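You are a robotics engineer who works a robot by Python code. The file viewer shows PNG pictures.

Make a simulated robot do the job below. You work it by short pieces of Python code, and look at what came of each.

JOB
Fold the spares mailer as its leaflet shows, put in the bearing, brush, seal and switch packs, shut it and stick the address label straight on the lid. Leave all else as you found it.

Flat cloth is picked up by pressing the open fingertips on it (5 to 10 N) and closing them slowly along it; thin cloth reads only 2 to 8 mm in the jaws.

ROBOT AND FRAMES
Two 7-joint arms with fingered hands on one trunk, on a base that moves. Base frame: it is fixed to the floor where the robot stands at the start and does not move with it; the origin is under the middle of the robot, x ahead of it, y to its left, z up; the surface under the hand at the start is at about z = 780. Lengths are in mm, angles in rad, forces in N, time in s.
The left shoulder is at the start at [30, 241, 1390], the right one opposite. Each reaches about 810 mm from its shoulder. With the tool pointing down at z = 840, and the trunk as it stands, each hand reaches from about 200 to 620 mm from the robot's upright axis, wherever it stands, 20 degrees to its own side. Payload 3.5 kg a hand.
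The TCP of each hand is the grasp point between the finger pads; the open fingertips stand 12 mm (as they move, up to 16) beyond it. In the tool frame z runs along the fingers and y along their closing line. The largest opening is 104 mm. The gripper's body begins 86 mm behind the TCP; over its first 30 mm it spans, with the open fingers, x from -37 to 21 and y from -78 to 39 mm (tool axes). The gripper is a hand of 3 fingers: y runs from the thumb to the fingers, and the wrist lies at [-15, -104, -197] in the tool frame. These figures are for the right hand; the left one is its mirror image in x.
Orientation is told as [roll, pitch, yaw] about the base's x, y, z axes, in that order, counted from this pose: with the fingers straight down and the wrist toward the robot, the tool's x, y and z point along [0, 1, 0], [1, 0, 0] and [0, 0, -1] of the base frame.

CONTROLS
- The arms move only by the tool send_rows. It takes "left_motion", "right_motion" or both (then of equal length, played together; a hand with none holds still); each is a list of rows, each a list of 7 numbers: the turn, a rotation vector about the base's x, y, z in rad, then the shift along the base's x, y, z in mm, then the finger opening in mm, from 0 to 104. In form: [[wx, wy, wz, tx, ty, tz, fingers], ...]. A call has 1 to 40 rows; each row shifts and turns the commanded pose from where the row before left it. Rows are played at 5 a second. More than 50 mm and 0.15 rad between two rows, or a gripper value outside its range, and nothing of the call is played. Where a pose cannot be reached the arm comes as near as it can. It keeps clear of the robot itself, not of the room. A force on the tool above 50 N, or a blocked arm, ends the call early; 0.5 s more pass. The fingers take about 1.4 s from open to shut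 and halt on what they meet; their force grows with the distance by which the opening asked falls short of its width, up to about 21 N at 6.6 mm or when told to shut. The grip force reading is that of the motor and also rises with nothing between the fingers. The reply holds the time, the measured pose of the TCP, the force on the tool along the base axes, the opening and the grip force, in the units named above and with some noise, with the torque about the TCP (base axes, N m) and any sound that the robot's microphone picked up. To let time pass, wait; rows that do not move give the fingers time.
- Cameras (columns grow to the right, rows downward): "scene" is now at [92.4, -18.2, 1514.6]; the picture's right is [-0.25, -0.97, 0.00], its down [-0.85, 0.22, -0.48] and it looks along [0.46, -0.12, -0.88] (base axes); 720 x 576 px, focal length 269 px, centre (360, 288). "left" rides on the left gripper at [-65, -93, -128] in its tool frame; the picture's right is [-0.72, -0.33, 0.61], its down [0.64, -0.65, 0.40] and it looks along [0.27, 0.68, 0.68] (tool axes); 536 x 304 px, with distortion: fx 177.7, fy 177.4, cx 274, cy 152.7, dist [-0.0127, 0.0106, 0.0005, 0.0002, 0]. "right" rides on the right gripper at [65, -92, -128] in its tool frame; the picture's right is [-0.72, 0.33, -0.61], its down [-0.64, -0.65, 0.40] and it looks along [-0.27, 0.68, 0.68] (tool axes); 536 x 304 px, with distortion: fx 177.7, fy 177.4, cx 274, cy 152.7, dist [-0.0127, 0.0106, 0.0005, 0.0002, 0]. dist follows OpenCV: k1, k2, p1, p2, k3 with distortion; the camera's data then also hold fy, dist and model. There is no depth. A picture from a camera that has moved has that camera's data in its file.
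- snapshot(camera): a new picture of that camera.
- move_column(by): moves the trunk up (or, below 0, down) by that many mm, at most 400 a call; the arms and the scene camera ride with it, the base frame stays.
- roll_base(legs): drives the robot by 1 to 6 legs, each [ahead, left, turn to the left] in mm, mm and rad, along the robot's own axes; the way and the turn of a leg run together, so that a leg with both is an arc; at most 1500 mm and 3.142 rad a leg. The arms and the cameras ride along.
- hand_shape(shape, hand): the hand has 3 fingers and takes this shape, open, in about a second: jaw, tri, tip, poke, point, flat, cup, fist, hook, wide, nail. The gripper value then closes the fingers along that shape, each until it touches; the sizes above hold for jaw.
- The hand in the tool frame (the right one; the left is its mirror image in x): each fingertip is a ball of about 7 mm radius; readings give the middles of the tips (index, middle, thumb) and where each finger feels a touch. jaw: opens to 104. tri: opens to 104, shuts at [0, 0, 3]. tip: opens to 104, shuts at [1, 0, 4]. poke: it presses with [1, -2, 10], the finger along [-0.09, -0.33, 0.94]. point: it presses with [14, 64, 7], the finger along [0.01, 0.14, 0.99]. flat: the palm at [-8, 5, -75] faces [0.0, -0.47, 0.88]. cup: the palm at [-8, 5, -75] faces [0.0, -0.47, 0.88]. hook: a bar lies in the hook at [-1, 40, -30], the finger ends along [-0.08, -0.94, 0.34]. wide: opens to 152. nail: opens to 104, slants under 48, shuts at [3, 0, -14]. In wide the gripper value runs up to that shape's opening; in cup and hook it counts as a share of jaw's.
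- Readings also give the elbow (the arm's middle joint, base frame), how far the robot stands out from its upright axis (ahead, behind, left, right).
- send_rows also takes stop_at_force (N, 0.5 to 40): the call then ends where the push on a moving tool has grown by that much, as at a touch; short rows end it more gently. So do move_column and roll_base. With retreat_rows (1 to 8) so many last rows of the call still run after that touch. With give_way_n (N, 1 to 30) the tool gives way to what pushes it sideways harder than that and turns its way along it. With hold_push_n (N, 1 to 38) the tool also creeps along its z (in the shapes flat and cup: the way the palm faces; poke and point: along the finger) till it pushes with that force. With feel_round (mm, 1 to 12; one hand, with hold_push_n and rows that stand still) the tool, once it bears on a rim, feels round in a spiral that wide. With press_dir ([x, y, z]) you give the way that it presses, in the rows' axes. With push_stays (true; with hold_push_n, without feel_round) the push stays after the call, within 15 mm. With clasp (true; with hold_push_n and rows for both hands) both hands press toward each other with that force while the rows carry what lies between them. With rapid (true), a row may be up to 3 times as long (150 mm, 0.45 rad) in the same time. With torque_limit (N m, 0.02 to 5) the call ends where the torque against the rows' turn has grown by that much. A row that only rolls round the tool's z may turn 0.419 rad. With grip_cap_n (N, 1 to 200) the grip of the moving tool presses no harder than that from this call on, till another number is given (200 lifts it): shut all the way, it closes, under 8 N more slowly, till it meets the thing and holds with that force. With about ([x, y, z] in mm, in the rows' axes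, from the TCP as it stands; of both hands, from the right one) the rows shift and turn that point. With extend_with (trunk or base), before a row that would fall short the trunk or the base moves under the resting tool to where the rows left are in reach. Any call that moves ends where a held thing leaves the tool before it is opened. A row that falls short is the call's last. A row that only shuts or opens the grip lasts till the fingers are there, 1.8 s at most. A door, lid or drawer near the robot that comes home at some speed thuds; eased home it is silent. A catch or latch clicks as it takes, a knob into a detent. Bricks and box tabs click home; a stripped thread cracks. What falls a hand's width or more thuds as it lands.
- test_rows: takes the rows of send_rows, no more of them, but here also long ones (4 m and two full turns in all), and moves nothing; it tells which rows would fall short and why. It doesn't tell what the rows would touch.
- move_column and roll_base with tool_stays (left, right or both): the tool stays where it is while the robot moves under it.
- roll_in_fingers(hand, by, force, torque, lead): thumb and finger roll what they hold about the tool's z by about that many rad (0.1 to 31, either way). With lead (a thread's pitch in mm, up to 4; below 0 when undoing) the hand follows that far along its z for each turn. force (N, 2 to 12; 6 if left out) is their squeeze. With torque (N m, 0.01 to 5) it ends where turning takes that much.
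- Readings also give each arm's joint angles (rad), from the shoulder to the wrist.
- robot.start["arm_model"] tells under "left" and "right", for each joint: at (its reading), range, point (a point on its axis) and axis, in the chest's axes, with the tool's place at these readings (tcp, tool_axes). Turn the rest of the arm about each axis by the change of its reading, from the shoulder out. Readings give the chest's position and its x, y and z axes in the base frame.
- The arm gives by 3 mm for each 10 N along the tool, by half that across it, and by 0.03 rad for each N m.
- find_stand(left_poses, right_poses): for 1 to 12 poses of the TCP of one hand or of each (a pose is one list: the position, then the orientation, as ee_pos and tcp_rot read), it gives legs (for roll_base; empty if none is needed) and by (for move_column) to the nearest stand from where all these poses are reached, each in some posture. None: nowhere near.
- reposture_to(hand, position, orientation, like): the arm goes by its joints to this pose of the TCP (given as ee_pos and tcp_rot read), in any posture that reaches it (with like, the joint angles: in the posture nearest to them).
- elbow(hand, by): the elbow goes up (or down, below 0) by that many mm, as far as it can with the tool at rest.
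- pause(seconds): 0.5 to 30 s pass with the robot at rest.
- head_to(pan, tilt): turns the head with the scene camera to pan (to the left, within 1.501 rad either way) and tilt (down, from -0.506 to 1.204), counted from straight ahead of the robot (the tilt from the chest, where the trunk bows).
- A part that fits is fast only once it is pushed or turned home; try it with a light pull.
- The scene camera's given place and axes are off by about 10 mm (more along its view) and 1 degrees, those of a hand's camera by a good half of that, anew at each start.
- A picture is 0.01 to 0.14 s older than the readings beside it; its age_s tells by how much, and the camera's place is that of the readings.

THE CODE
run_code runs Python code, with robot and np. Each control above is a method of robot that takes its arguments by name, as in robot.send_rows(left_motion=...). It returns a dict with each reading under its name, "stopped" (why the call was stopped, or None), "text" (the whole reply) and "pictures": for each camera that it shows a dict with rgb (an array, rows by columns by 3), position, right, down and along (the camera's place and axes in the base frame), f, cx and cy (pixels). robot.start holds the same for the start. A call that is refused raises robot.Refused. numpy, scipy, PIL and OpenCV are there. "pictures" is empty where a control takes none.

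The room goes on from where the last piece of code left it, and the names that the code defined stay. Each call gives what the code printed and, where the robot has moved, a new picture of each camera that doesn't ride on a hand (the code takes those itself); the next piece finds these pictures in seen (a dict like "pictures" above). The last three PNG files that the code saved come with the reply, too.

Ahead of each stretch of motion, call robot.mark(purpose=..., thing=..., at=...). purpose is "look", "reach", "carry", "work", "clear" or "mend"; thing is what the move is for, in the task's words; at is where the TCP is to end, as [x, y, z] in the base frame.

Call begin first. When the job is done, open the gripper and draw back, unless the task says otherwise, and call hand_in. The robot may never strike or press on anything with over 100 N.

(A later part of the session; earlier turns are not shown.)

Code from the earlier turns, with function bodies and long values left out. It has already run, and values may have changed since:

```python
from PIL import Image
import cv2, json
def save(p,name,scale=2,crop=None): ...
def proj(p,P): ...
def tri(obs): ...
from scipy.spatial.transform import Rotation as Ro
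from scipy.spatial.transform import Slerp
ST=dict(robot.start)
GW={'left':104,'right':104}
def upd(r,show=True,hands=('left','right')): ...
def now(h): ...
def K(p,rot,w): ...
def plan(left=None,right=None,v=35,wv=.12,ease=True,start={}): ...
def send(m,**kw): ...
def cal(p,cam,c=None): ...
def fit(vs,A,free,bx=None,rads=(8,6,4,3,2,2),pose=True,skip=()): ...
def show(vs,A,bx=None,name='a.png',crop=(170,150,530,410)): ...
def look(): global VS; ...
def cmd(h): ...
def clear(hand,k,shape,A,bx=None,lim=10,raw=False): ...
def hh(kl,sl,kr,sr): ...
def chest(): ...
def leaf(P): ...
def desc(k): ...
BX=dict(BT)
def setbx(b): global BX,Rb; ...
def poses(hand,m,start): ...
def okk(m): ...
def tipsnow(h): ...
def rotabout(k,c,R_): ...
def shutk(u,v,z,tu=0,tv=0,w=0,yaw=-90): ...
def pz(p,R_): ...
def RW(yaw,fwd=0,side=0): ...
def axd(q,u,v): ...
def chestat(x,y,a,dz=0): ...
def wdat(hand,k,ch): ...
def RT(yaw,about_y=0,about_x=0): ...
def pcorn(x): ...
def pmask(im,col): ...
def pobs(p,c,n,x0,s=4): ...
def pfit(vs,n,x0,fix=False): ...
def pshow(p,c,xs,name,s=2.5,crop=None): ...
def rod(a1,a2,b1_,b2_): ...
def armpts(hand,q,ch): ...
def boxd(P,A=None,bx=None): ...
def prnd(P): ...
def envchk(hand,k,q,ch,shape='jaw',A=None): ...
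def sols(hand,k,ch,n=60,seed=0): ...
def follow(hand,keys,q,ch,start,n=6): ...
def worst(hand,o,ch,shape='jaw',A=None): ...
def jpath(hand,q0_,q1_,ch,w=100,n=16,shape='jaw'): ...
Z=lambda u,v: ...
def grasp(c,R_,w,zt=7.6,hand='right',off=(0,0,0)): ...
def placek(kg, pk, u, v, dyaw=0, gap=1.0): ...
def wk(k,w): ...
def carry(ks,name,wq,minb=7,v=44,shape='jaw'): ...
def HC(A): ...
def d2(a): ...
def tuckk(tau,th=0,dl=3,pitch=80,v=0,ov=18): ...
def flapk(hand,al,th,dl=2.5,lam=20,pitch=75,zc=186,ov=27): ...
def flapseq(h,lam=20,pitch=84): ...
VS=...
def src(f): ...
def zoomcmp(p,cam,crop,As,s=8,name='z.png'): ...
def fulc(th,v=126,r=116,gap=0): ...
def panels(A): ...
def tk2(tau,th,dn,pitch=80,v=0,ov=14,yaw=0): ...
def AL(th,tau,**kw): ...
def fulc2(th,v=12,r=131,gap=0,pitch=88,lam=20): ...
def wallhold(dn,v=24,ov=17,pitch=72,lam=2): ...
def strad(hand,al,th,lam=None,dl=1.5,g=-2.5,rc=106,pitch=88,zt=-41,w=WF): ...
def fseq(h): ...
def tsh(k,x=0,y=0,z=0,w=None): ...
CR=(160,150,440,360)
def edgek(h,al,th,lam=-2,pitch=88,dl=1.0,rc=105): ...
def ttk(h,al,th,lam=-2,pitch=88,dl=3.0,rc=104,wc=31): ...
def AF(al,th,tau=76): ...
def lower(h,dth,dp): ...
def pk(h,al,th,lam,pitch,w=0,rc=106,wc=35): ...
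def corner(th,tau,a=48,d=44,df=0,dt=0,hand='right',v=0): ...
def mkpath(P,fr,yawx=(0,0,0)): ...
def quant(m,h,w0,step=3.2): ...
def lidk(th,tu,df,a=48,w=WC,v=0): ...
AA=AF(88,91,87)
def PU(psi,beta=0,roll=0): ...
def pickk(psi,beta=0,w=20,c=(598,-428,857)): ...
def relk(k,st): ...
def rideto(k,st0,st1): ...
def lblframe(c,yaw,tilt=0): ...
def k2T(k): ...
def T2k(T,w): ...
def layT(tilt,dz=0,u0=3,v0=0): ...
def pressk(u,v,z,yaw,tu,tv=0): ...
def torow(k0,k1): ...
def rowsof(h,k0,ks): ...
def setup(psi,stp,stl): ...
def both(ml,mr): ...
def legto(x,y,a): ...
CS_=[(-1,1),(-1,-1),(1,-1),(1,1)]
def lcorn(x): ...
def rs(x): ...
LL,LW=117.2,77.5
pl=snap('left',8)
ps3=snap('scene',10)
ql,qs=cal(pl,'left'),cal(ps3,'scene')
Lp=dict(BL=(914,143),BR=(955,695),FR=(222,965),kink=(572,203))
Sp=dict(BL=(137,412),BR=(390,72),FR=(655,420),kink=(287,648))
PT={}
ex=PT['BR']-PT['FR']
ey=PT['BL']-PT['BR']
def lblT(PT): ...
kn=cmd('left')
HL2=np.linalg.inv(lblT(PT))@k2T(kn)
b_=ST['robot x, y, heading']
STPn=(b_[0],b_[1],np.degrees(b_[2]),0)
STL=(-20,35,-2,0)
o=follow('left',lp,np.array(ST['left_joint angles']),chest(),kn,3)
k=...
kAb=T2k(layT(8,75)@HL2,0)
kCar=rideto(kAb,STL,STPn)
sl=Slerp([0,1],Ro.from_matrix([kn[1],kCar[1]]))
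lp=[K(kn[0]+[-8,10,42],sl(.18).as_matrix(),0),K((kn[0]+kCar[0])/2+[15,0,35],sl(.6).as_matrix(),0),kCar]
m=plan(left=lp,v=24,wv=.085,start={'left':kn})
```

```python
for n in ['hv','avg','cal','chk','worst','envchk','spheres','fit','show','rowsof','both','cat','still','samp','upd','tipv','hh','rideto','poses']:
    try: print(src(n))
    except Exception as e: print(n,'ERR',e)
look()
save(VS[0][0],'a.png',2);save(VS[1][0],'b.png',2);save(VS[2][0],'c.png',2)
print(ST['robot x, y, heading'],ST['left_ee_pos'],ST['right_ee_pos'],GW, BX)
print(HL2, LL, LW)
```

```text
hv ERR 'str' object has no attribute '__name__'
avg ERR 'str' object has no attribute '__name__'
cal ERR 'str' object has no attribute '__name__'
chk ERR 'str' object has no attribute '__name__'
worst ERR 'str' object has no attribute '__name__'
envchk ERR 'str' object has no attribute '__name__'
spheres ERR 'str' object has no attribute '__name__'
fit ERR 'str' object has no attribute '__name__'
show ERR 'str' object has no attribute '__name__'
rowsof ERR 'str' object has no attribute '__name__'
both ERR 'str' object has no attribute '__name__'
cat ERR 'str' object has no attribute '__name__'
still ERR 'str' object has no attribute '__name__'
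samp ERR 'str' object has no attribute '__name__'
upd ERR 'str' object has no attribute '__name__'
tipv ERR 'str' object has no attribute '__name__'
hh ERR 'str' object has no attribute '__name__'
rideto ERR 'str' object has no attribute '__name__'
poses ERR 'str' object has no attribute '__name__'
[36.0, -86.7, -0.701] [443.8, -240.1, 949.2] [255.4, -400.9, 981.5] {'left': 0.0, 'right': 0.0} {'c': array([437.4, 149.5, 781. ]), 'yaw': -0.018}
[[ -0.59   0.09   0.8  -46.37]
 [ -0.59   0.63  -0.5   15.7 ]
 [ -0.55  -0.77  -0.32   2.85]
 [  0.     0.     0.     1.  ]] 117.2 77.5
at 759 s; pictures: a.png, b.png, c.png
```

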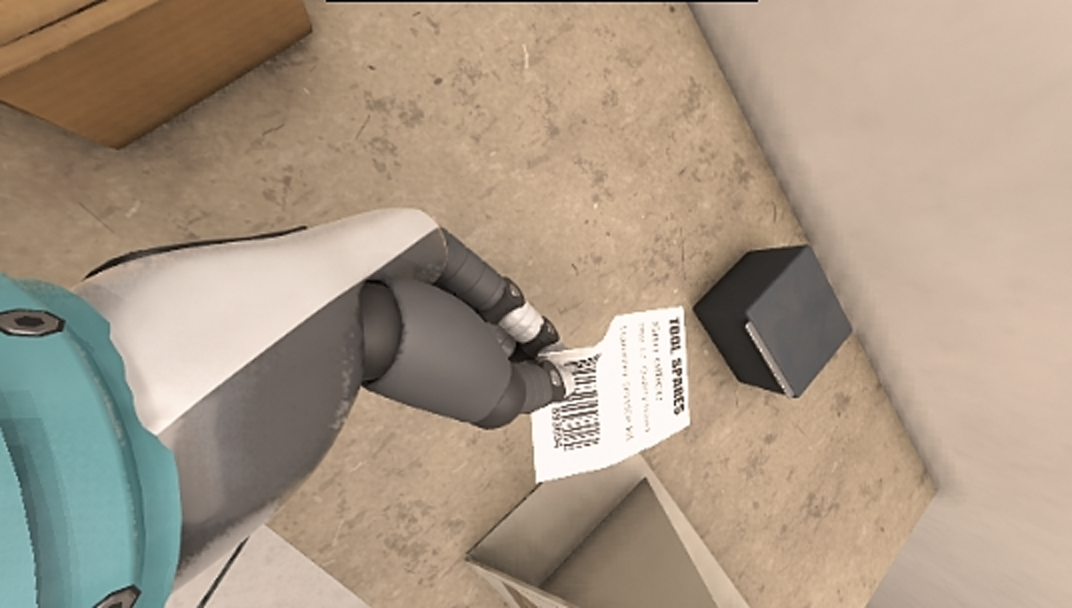

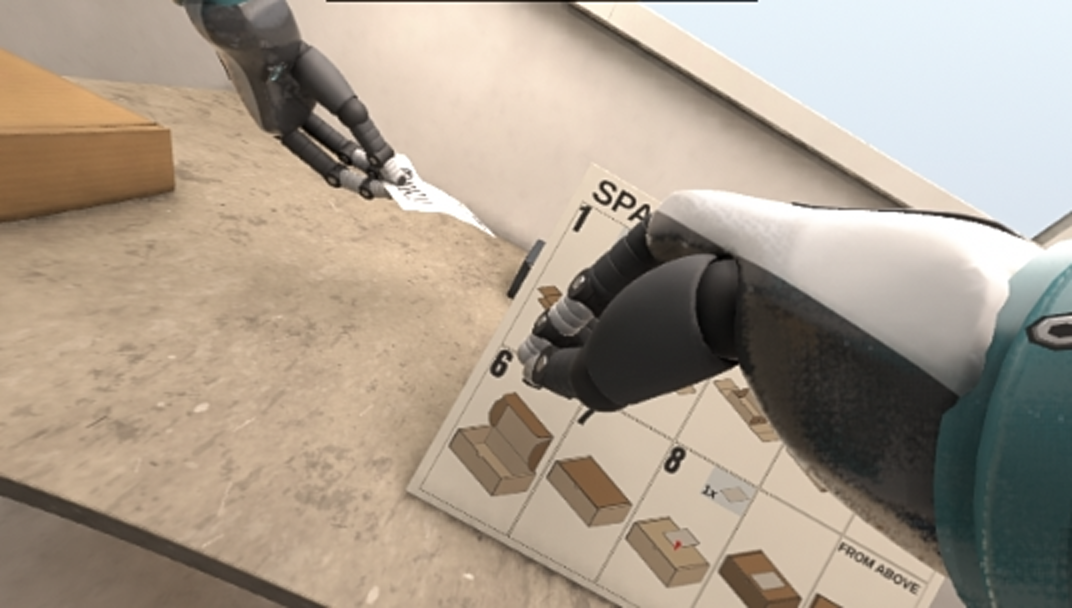

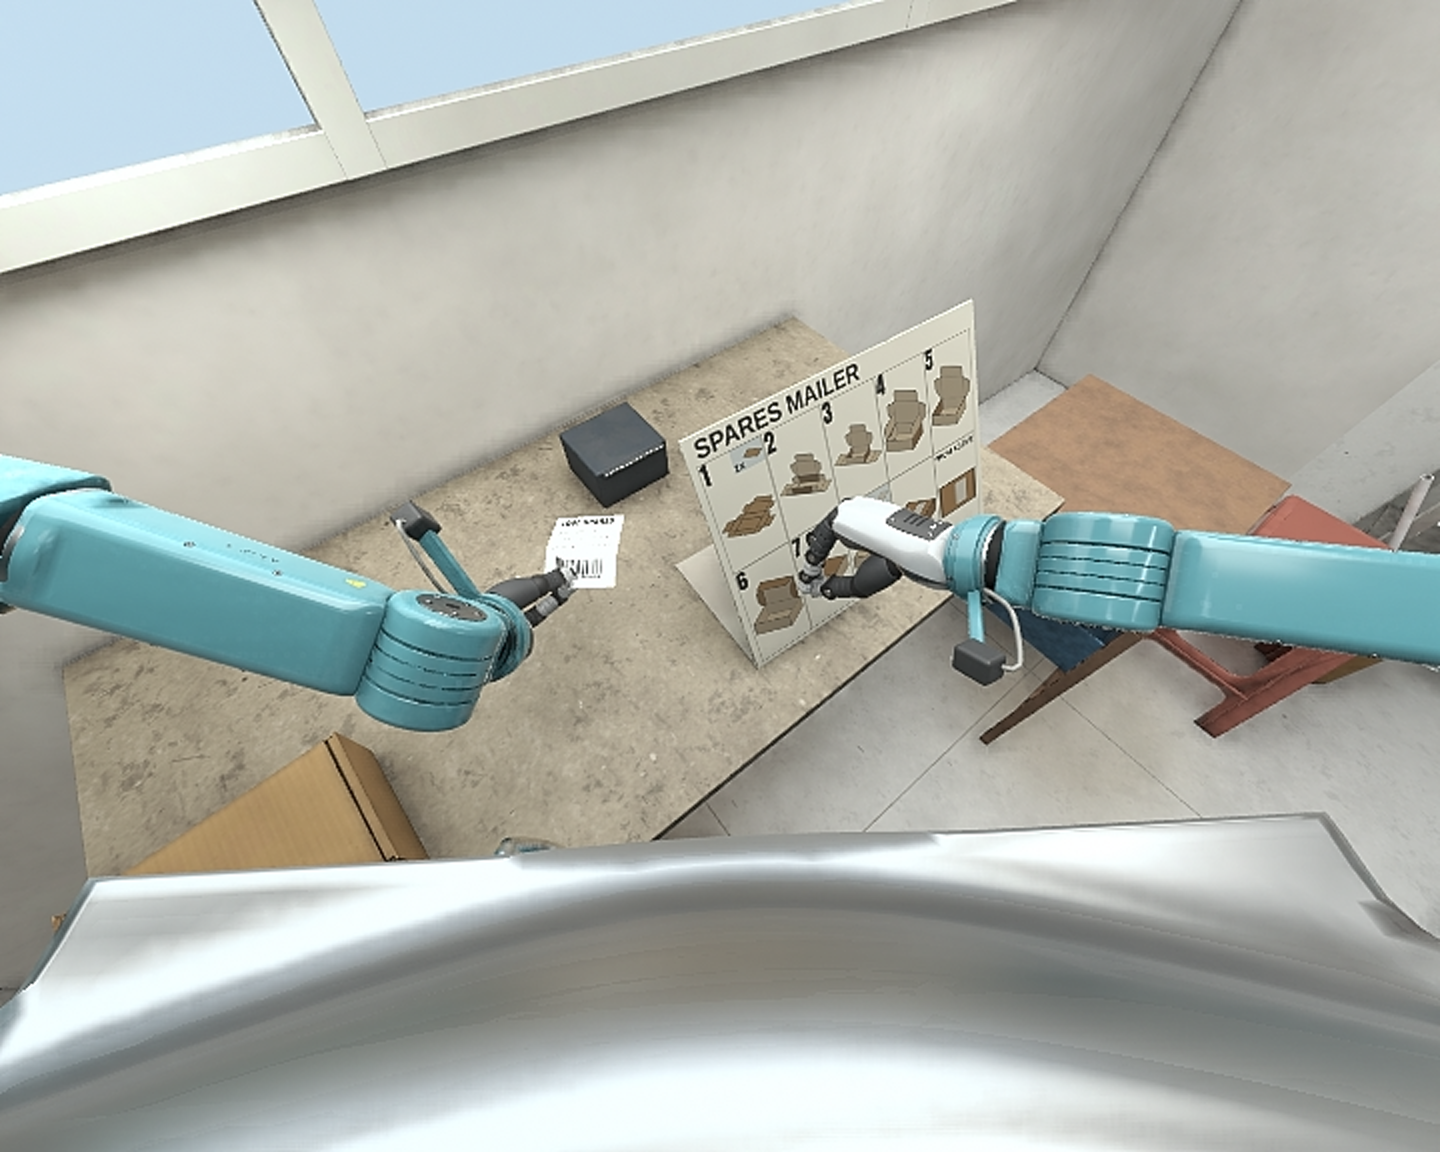

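```python
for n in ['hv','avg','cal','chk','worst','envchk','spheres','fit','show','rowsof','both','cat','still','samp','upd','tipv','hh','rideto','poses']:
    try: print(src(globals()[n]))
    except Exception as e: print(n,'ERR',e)
print(legto(-20,35,-2))
```

```text
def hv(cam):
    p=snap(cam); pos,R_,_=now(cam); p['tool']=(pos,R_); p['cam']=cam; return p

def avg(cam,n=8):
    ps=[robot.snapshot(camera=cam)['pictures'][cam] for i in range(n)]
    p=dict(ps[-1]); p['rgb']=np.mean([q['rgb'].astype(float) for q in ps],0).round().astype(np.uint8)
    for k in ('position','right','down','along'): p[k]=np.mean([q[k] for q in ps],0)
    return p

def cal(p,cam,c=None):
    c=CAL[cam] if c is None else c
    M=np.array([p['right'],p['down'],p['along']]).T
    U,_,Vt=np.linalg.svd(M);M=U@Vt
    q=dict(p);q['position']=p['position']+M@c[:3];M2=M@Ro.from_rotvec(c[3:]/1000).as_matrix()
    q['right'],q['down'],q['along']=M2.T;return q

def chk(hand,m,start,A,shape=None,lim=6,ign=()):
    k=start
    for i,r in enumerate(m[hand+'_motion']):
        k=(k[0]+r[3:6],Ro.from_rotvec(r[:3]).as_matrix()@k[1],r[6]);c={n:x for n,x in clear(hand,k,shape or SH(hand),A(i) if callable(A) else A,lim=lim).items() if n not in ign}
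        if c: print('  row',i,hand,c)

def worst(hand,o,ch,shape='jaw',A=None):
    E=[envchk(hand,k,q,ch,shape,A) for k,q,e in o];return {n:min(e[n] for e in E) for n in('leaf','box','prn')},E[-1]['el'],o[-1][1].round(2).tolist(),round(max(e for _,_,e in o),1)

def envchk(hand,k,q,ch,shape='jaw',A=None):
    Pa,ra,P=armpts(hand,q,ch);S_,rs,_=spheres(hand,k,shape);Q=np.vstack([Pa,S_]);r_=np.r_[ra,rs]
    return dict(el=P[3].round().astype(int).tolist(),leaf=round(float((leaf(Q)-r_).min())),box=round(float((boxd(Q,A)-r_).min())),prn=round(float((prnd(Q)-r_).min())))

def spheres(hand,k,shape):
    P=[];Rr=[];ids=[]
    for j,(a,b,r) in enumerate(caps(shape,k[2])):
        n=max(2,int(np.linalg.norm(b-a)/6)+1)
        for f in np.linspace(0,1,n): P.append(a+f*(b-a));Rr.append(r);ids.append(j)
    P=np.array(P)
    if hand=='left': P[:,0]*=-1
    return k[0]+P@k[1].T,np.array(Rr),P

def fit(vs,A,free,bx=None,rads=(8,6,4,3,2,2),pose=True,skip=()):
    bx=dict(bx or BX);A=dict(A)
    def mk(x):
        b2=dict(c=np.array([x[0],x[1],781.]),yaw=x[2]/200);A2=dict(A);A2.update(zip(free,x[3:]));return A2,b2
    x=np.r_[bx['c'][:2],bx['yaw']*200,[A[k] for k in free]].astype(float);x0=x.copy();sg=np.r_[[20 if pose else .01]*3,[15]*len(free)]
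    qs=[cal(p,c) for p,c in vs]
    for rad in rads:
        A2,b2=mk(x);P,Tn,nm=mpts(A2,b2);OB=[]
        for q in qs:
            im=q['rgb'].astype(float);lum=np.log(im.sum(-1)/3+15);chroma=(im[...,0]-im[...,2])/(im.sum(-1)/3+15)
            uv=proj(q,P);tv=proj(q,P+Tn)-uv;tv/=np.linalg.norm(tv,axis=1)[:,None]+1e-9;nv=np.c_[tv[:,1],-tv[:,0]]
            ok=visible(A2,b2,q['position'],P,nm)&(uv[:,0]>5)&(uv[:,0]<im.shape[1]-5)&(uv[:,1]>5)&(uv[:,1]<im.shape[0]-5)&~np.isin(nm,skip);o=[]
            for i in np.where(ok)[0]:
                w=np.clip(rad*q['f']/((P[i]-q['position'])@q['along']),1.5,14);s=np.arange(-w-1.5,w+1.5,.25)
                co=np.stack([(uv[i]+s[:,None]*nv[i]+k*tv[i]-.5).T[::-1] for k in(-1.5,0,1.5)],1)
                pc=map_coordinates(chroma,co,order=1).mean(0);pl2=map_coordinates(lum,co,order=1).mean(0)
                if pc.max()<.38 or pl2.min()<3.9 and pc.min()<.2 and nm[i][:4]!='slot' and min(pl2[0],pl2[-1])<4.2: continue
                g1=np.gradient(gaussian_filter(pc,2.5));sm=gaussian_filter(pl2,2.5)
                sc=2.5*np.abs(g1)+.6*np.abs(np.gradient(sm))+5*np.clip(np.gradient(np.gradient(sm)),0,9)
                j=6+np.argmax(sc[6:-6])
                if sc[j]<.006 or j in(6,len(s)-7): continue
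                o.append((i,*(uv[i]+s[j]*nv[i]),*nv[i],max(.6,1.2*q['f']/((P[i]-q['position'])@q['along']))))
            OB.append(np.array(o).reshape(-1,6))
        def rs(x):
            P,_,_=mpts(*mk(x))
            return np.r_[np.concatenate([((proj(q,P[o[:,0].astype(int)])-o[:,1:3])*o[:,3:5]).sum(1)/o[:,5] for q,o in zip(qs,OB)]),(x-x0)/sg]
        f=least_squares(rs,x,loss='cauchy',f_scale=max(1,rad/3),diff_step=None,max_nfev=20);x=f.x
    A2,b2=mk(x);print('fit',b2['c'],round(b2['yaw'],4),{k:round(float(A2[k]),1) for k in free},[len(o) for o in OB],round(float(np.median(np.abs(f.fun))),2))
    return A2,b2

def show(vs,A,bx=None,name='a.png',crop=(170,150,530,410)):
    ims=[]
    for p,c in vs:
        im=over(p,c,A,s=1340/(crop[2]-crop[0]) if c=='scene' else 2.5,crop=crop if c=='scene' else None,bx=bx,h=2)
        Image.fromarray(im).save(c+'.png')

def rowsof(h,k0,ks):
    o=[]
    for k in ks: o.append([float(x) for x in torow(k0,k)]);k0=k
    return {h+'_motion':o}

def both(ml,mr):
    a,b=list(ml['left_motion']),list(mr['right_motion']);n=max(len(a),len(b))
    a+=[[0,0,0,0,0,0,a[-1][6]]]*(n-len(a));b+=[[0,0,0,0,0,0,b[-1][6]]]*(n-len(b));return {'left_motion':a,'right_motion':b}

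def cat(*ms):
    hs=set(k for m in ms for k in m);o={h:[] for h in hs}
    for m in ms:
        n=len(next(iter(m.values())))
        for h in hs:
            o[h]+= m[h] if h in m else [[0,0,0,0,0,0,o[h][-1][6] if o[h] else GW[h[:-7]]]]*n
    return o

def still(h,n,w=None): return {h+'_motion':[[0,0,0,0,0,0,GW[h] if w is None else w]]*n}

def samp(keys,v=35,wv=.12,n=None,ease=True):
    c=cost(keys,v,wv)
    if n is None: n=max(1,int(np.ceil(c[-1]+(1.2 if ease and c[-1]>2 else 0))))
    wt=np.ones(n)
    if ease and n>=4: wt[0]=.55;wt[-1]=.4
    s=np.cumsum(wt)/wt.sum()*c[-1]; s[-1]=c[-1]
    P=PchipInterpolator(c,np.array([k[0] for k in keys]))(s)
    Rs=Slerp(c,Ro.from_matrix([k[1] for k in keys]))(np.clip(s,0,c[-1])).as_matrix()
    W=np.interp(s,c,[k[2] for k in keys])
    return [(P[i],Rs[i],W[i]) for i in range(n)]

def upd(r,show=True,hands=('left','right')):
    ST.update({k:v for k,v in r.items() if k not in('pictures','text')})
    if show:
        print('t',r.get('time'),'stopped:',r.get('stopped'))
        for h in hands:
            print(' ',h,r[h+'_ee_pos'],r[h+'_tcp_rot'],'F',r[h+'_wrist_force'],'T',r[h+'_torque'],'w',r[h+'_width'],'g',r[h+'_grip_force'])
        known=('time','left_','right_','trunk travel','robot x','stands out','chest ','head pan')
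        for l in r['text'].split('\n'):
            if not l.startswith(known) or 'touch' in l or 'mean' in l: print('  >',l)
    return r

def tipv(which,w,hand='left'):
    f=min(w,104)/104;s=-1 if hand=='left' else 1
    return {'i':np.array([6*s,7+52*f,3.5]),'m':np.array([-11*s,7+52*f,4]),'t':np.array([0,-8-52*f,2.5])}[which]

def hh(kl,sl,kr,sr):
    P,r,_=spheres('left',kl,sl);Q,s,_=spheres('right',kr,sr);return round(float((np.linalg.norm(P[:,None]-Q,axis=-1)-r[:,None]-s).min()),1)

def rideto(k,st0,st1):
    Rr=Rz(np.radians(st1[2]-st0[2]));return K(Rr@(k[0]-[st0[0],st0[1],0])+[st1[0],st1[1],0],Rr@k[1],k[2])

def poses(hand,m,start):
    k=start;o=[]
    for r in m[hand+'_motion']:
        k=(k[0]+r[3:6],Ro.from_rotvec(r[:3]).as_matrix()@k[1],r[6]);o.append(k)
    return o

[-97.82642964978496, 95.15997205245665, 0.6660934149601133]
at 759 s; pictures: none, as the robot has not moved
```

```python
kk=T2k(layT(8,75)@HL2,0)
robot.mark(purpose="carry",thing="address label",at=[float(x) for x in kk[0]])
r=upd(robot.roll_base(legs=[legto(-20,35,-2)]))
print(ST['robot x, y, heading'],kk[0])
look()
save(VS[0][0],'a.png',2.5);save(VS[1][0],'b.png',2.5);save(VS[2][0],'c.png',4.5,CR)
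```

```text
t 761.4 stopped: None
  left [393.2, 173.7, 948.6] [-0.831, 0.895, 1.596] F [0.3, -0.1, 0.3] T [-0.01, 0.02, 0.0] w 0.0 g 12.1
  right [346.3, -71.9, 980.3] [0.304, -0.305, 0.565] F [-0.9, 0.7, 0.0] T [0.02, -0.01, 0.01] w 0.0 g 20.7
  > left_touch: [[-3.5, -0.6, 3.8], [8.5, -2.8, 1.2], [0.0, -1.3, 3.1]]
[-21.4, 34.7, -0.026] [395.74 165.95 948.73]
at 761 s; pictures: scene, a.png, b.png, c.png
```

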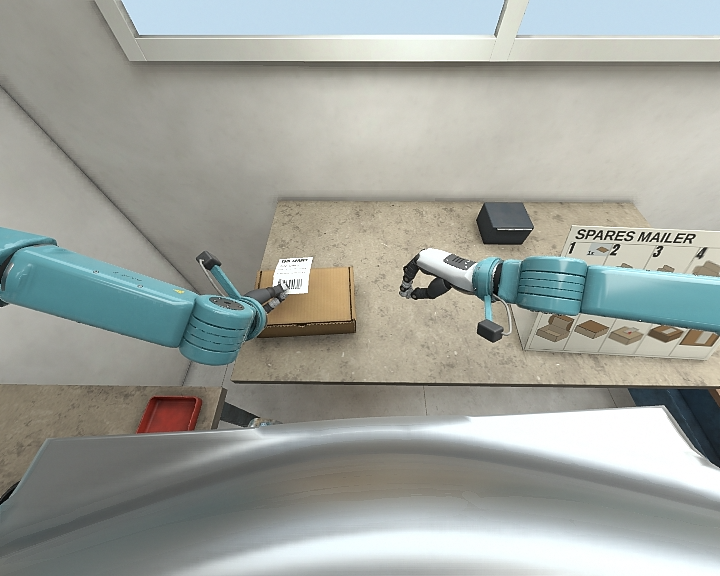

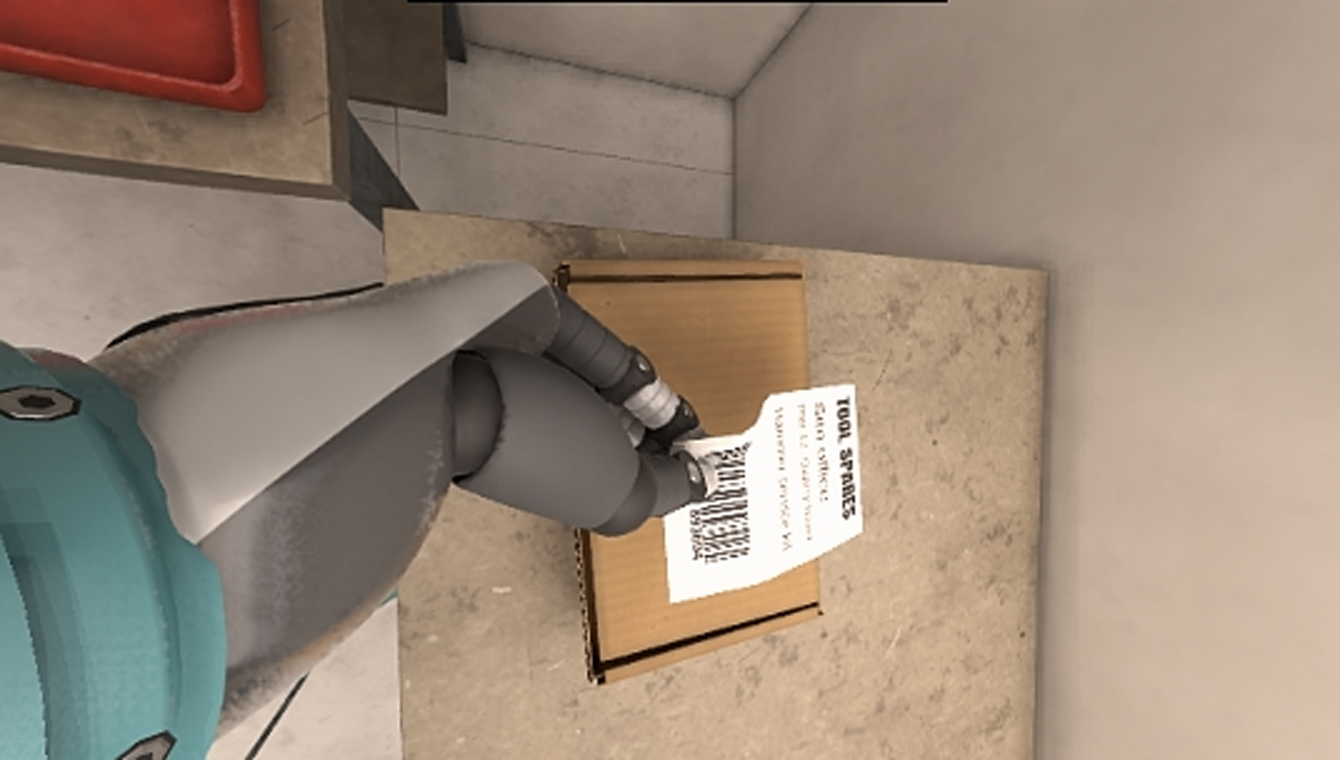

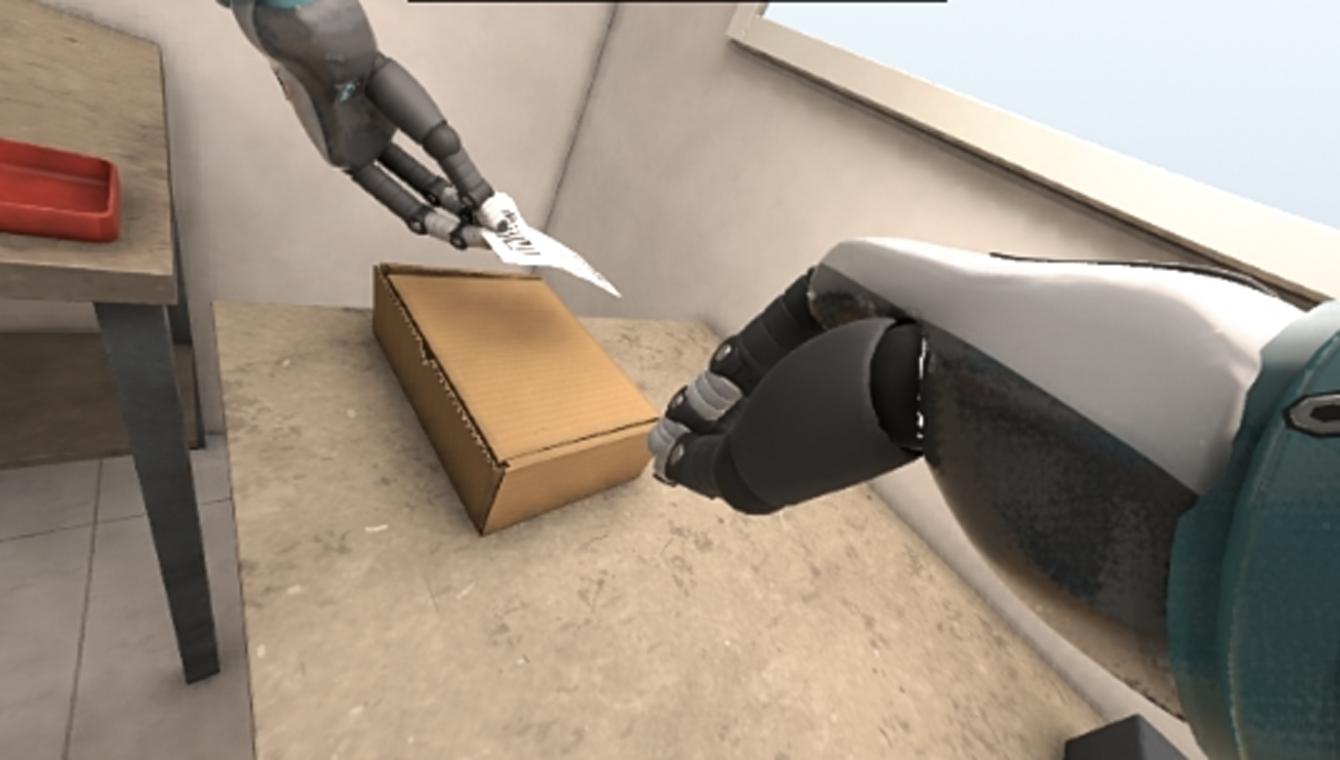

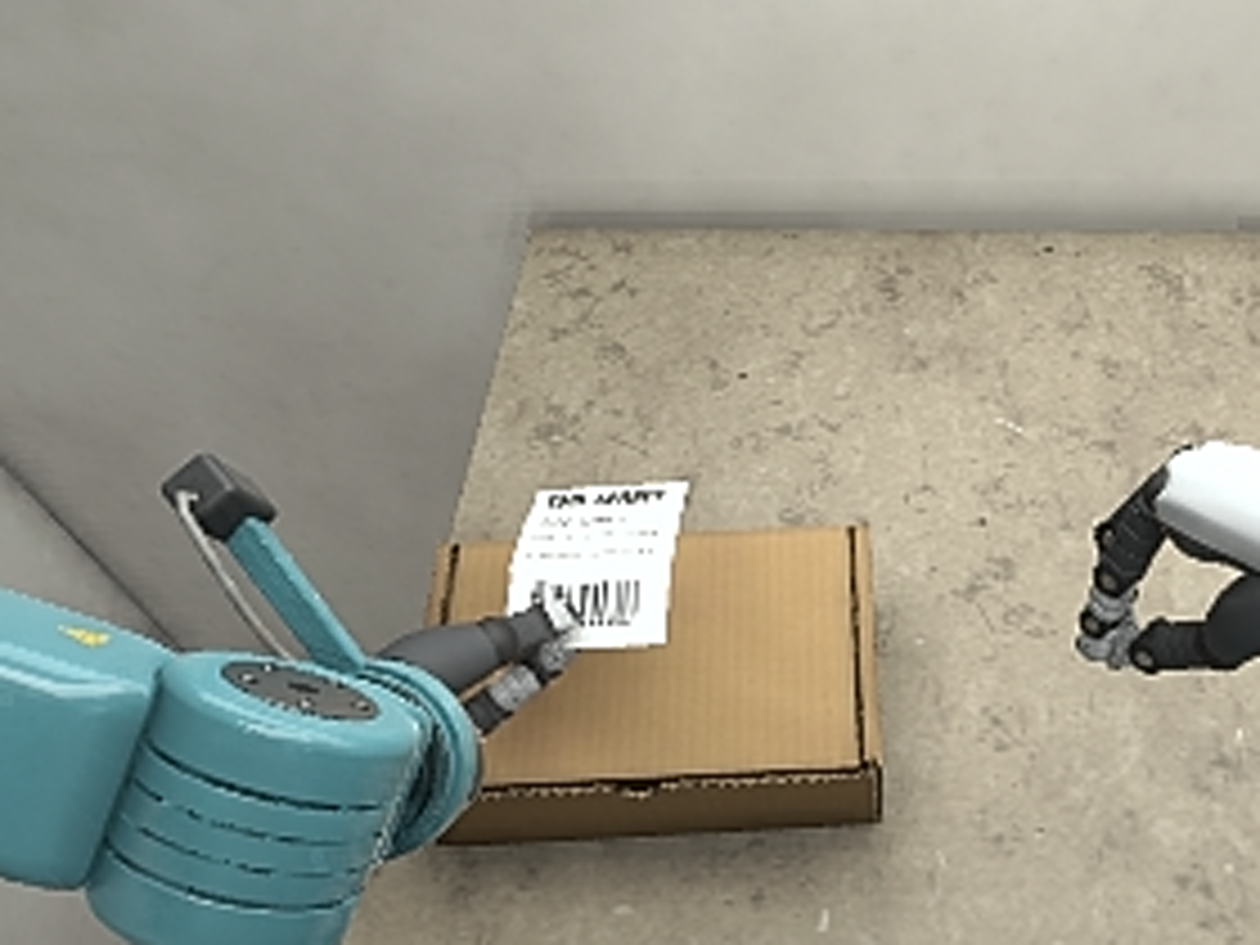

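```python
A2,b2=fit(VS,AA,[])
for i in range(3):
    fit([VS[i]],AA,[])
show(VS,AA,b2,crop=(230,230,390,350))
```

```text
fit [437.28 144.66 781.  ] -0.0154 {} [205, 348, 237] 0.68
fit [437.99 149.3  781.  ] -0.0112 {} [214] 0.66
fit [437.04 145.15 781.  ] -0.0154 {} [356] 0.47
fit [438.14 144.38 781.  ] -0.0216 {} [234] 0.46
at 761 s; pictures: left.png, right.png, scene.png
```

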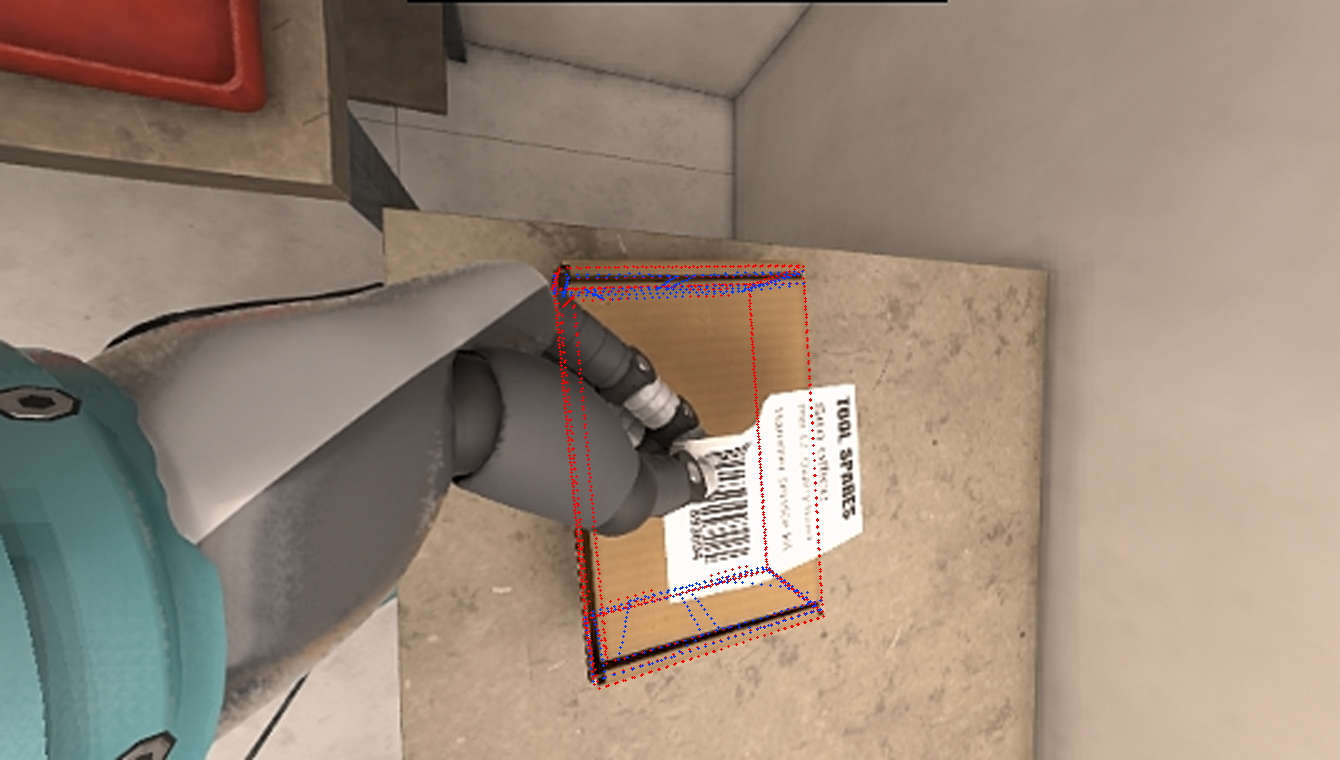

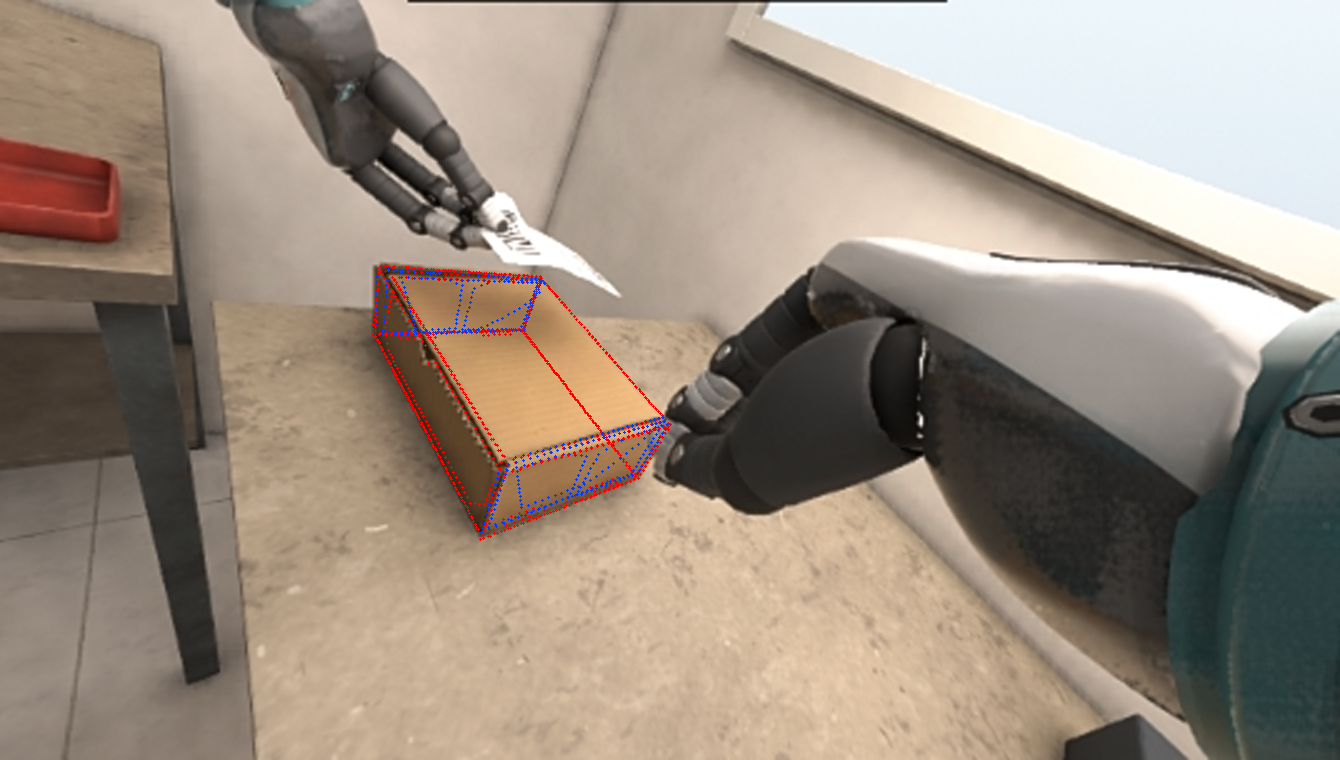

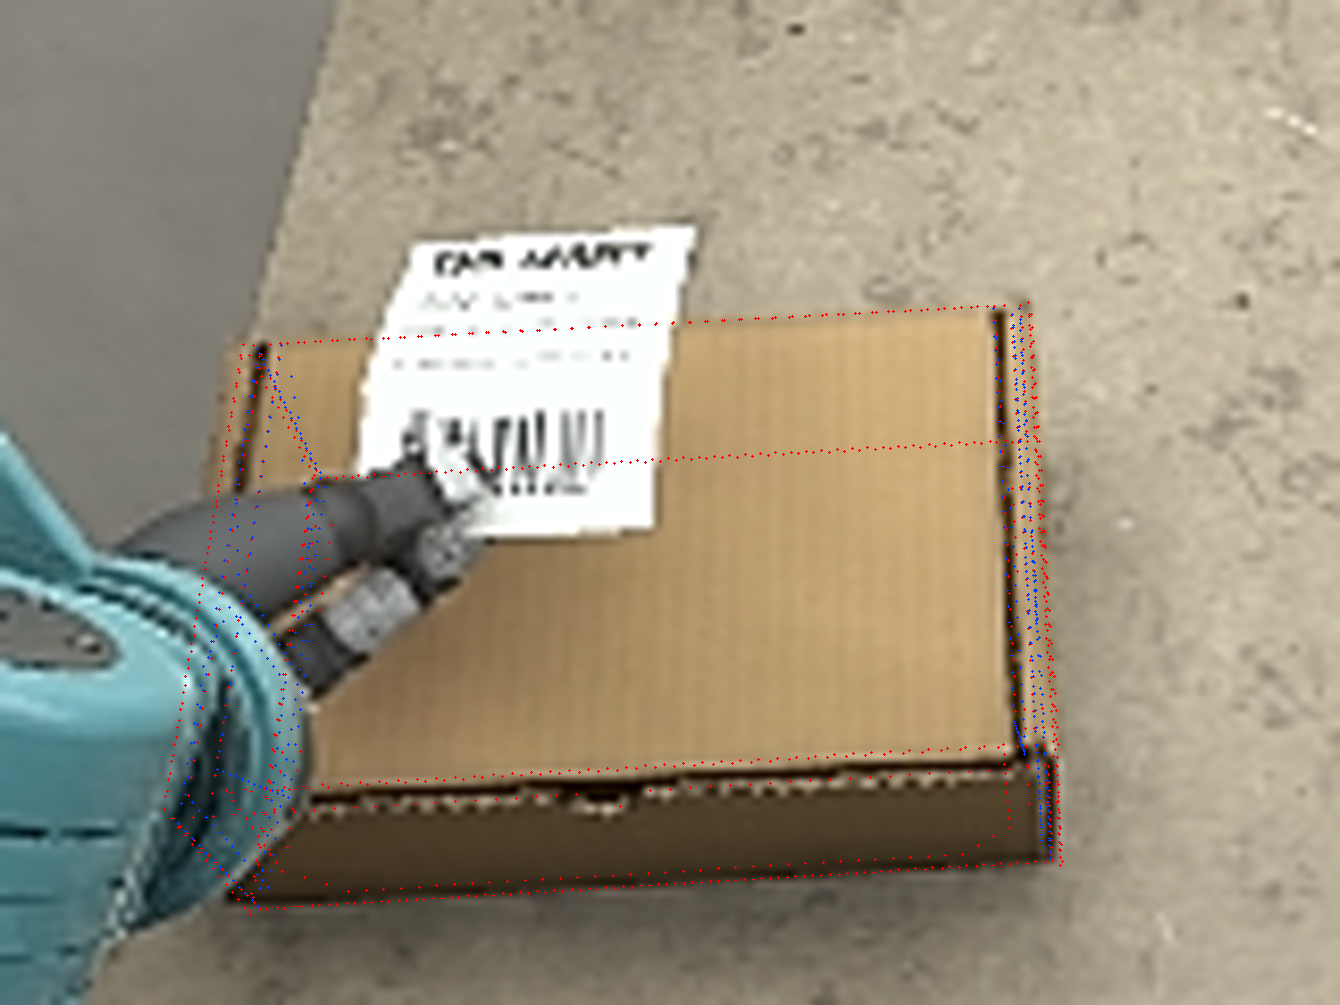

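```python
save(VS[0][0],'a.png',7,(205,90,365,285));save(VS[1][0],'b.png',8,(135,65,285,225));save(VS[2][0],'c.png',10,(245,245,365,345))
```

```text
at 761 s; pictures: a.png, b.png, c.png
```

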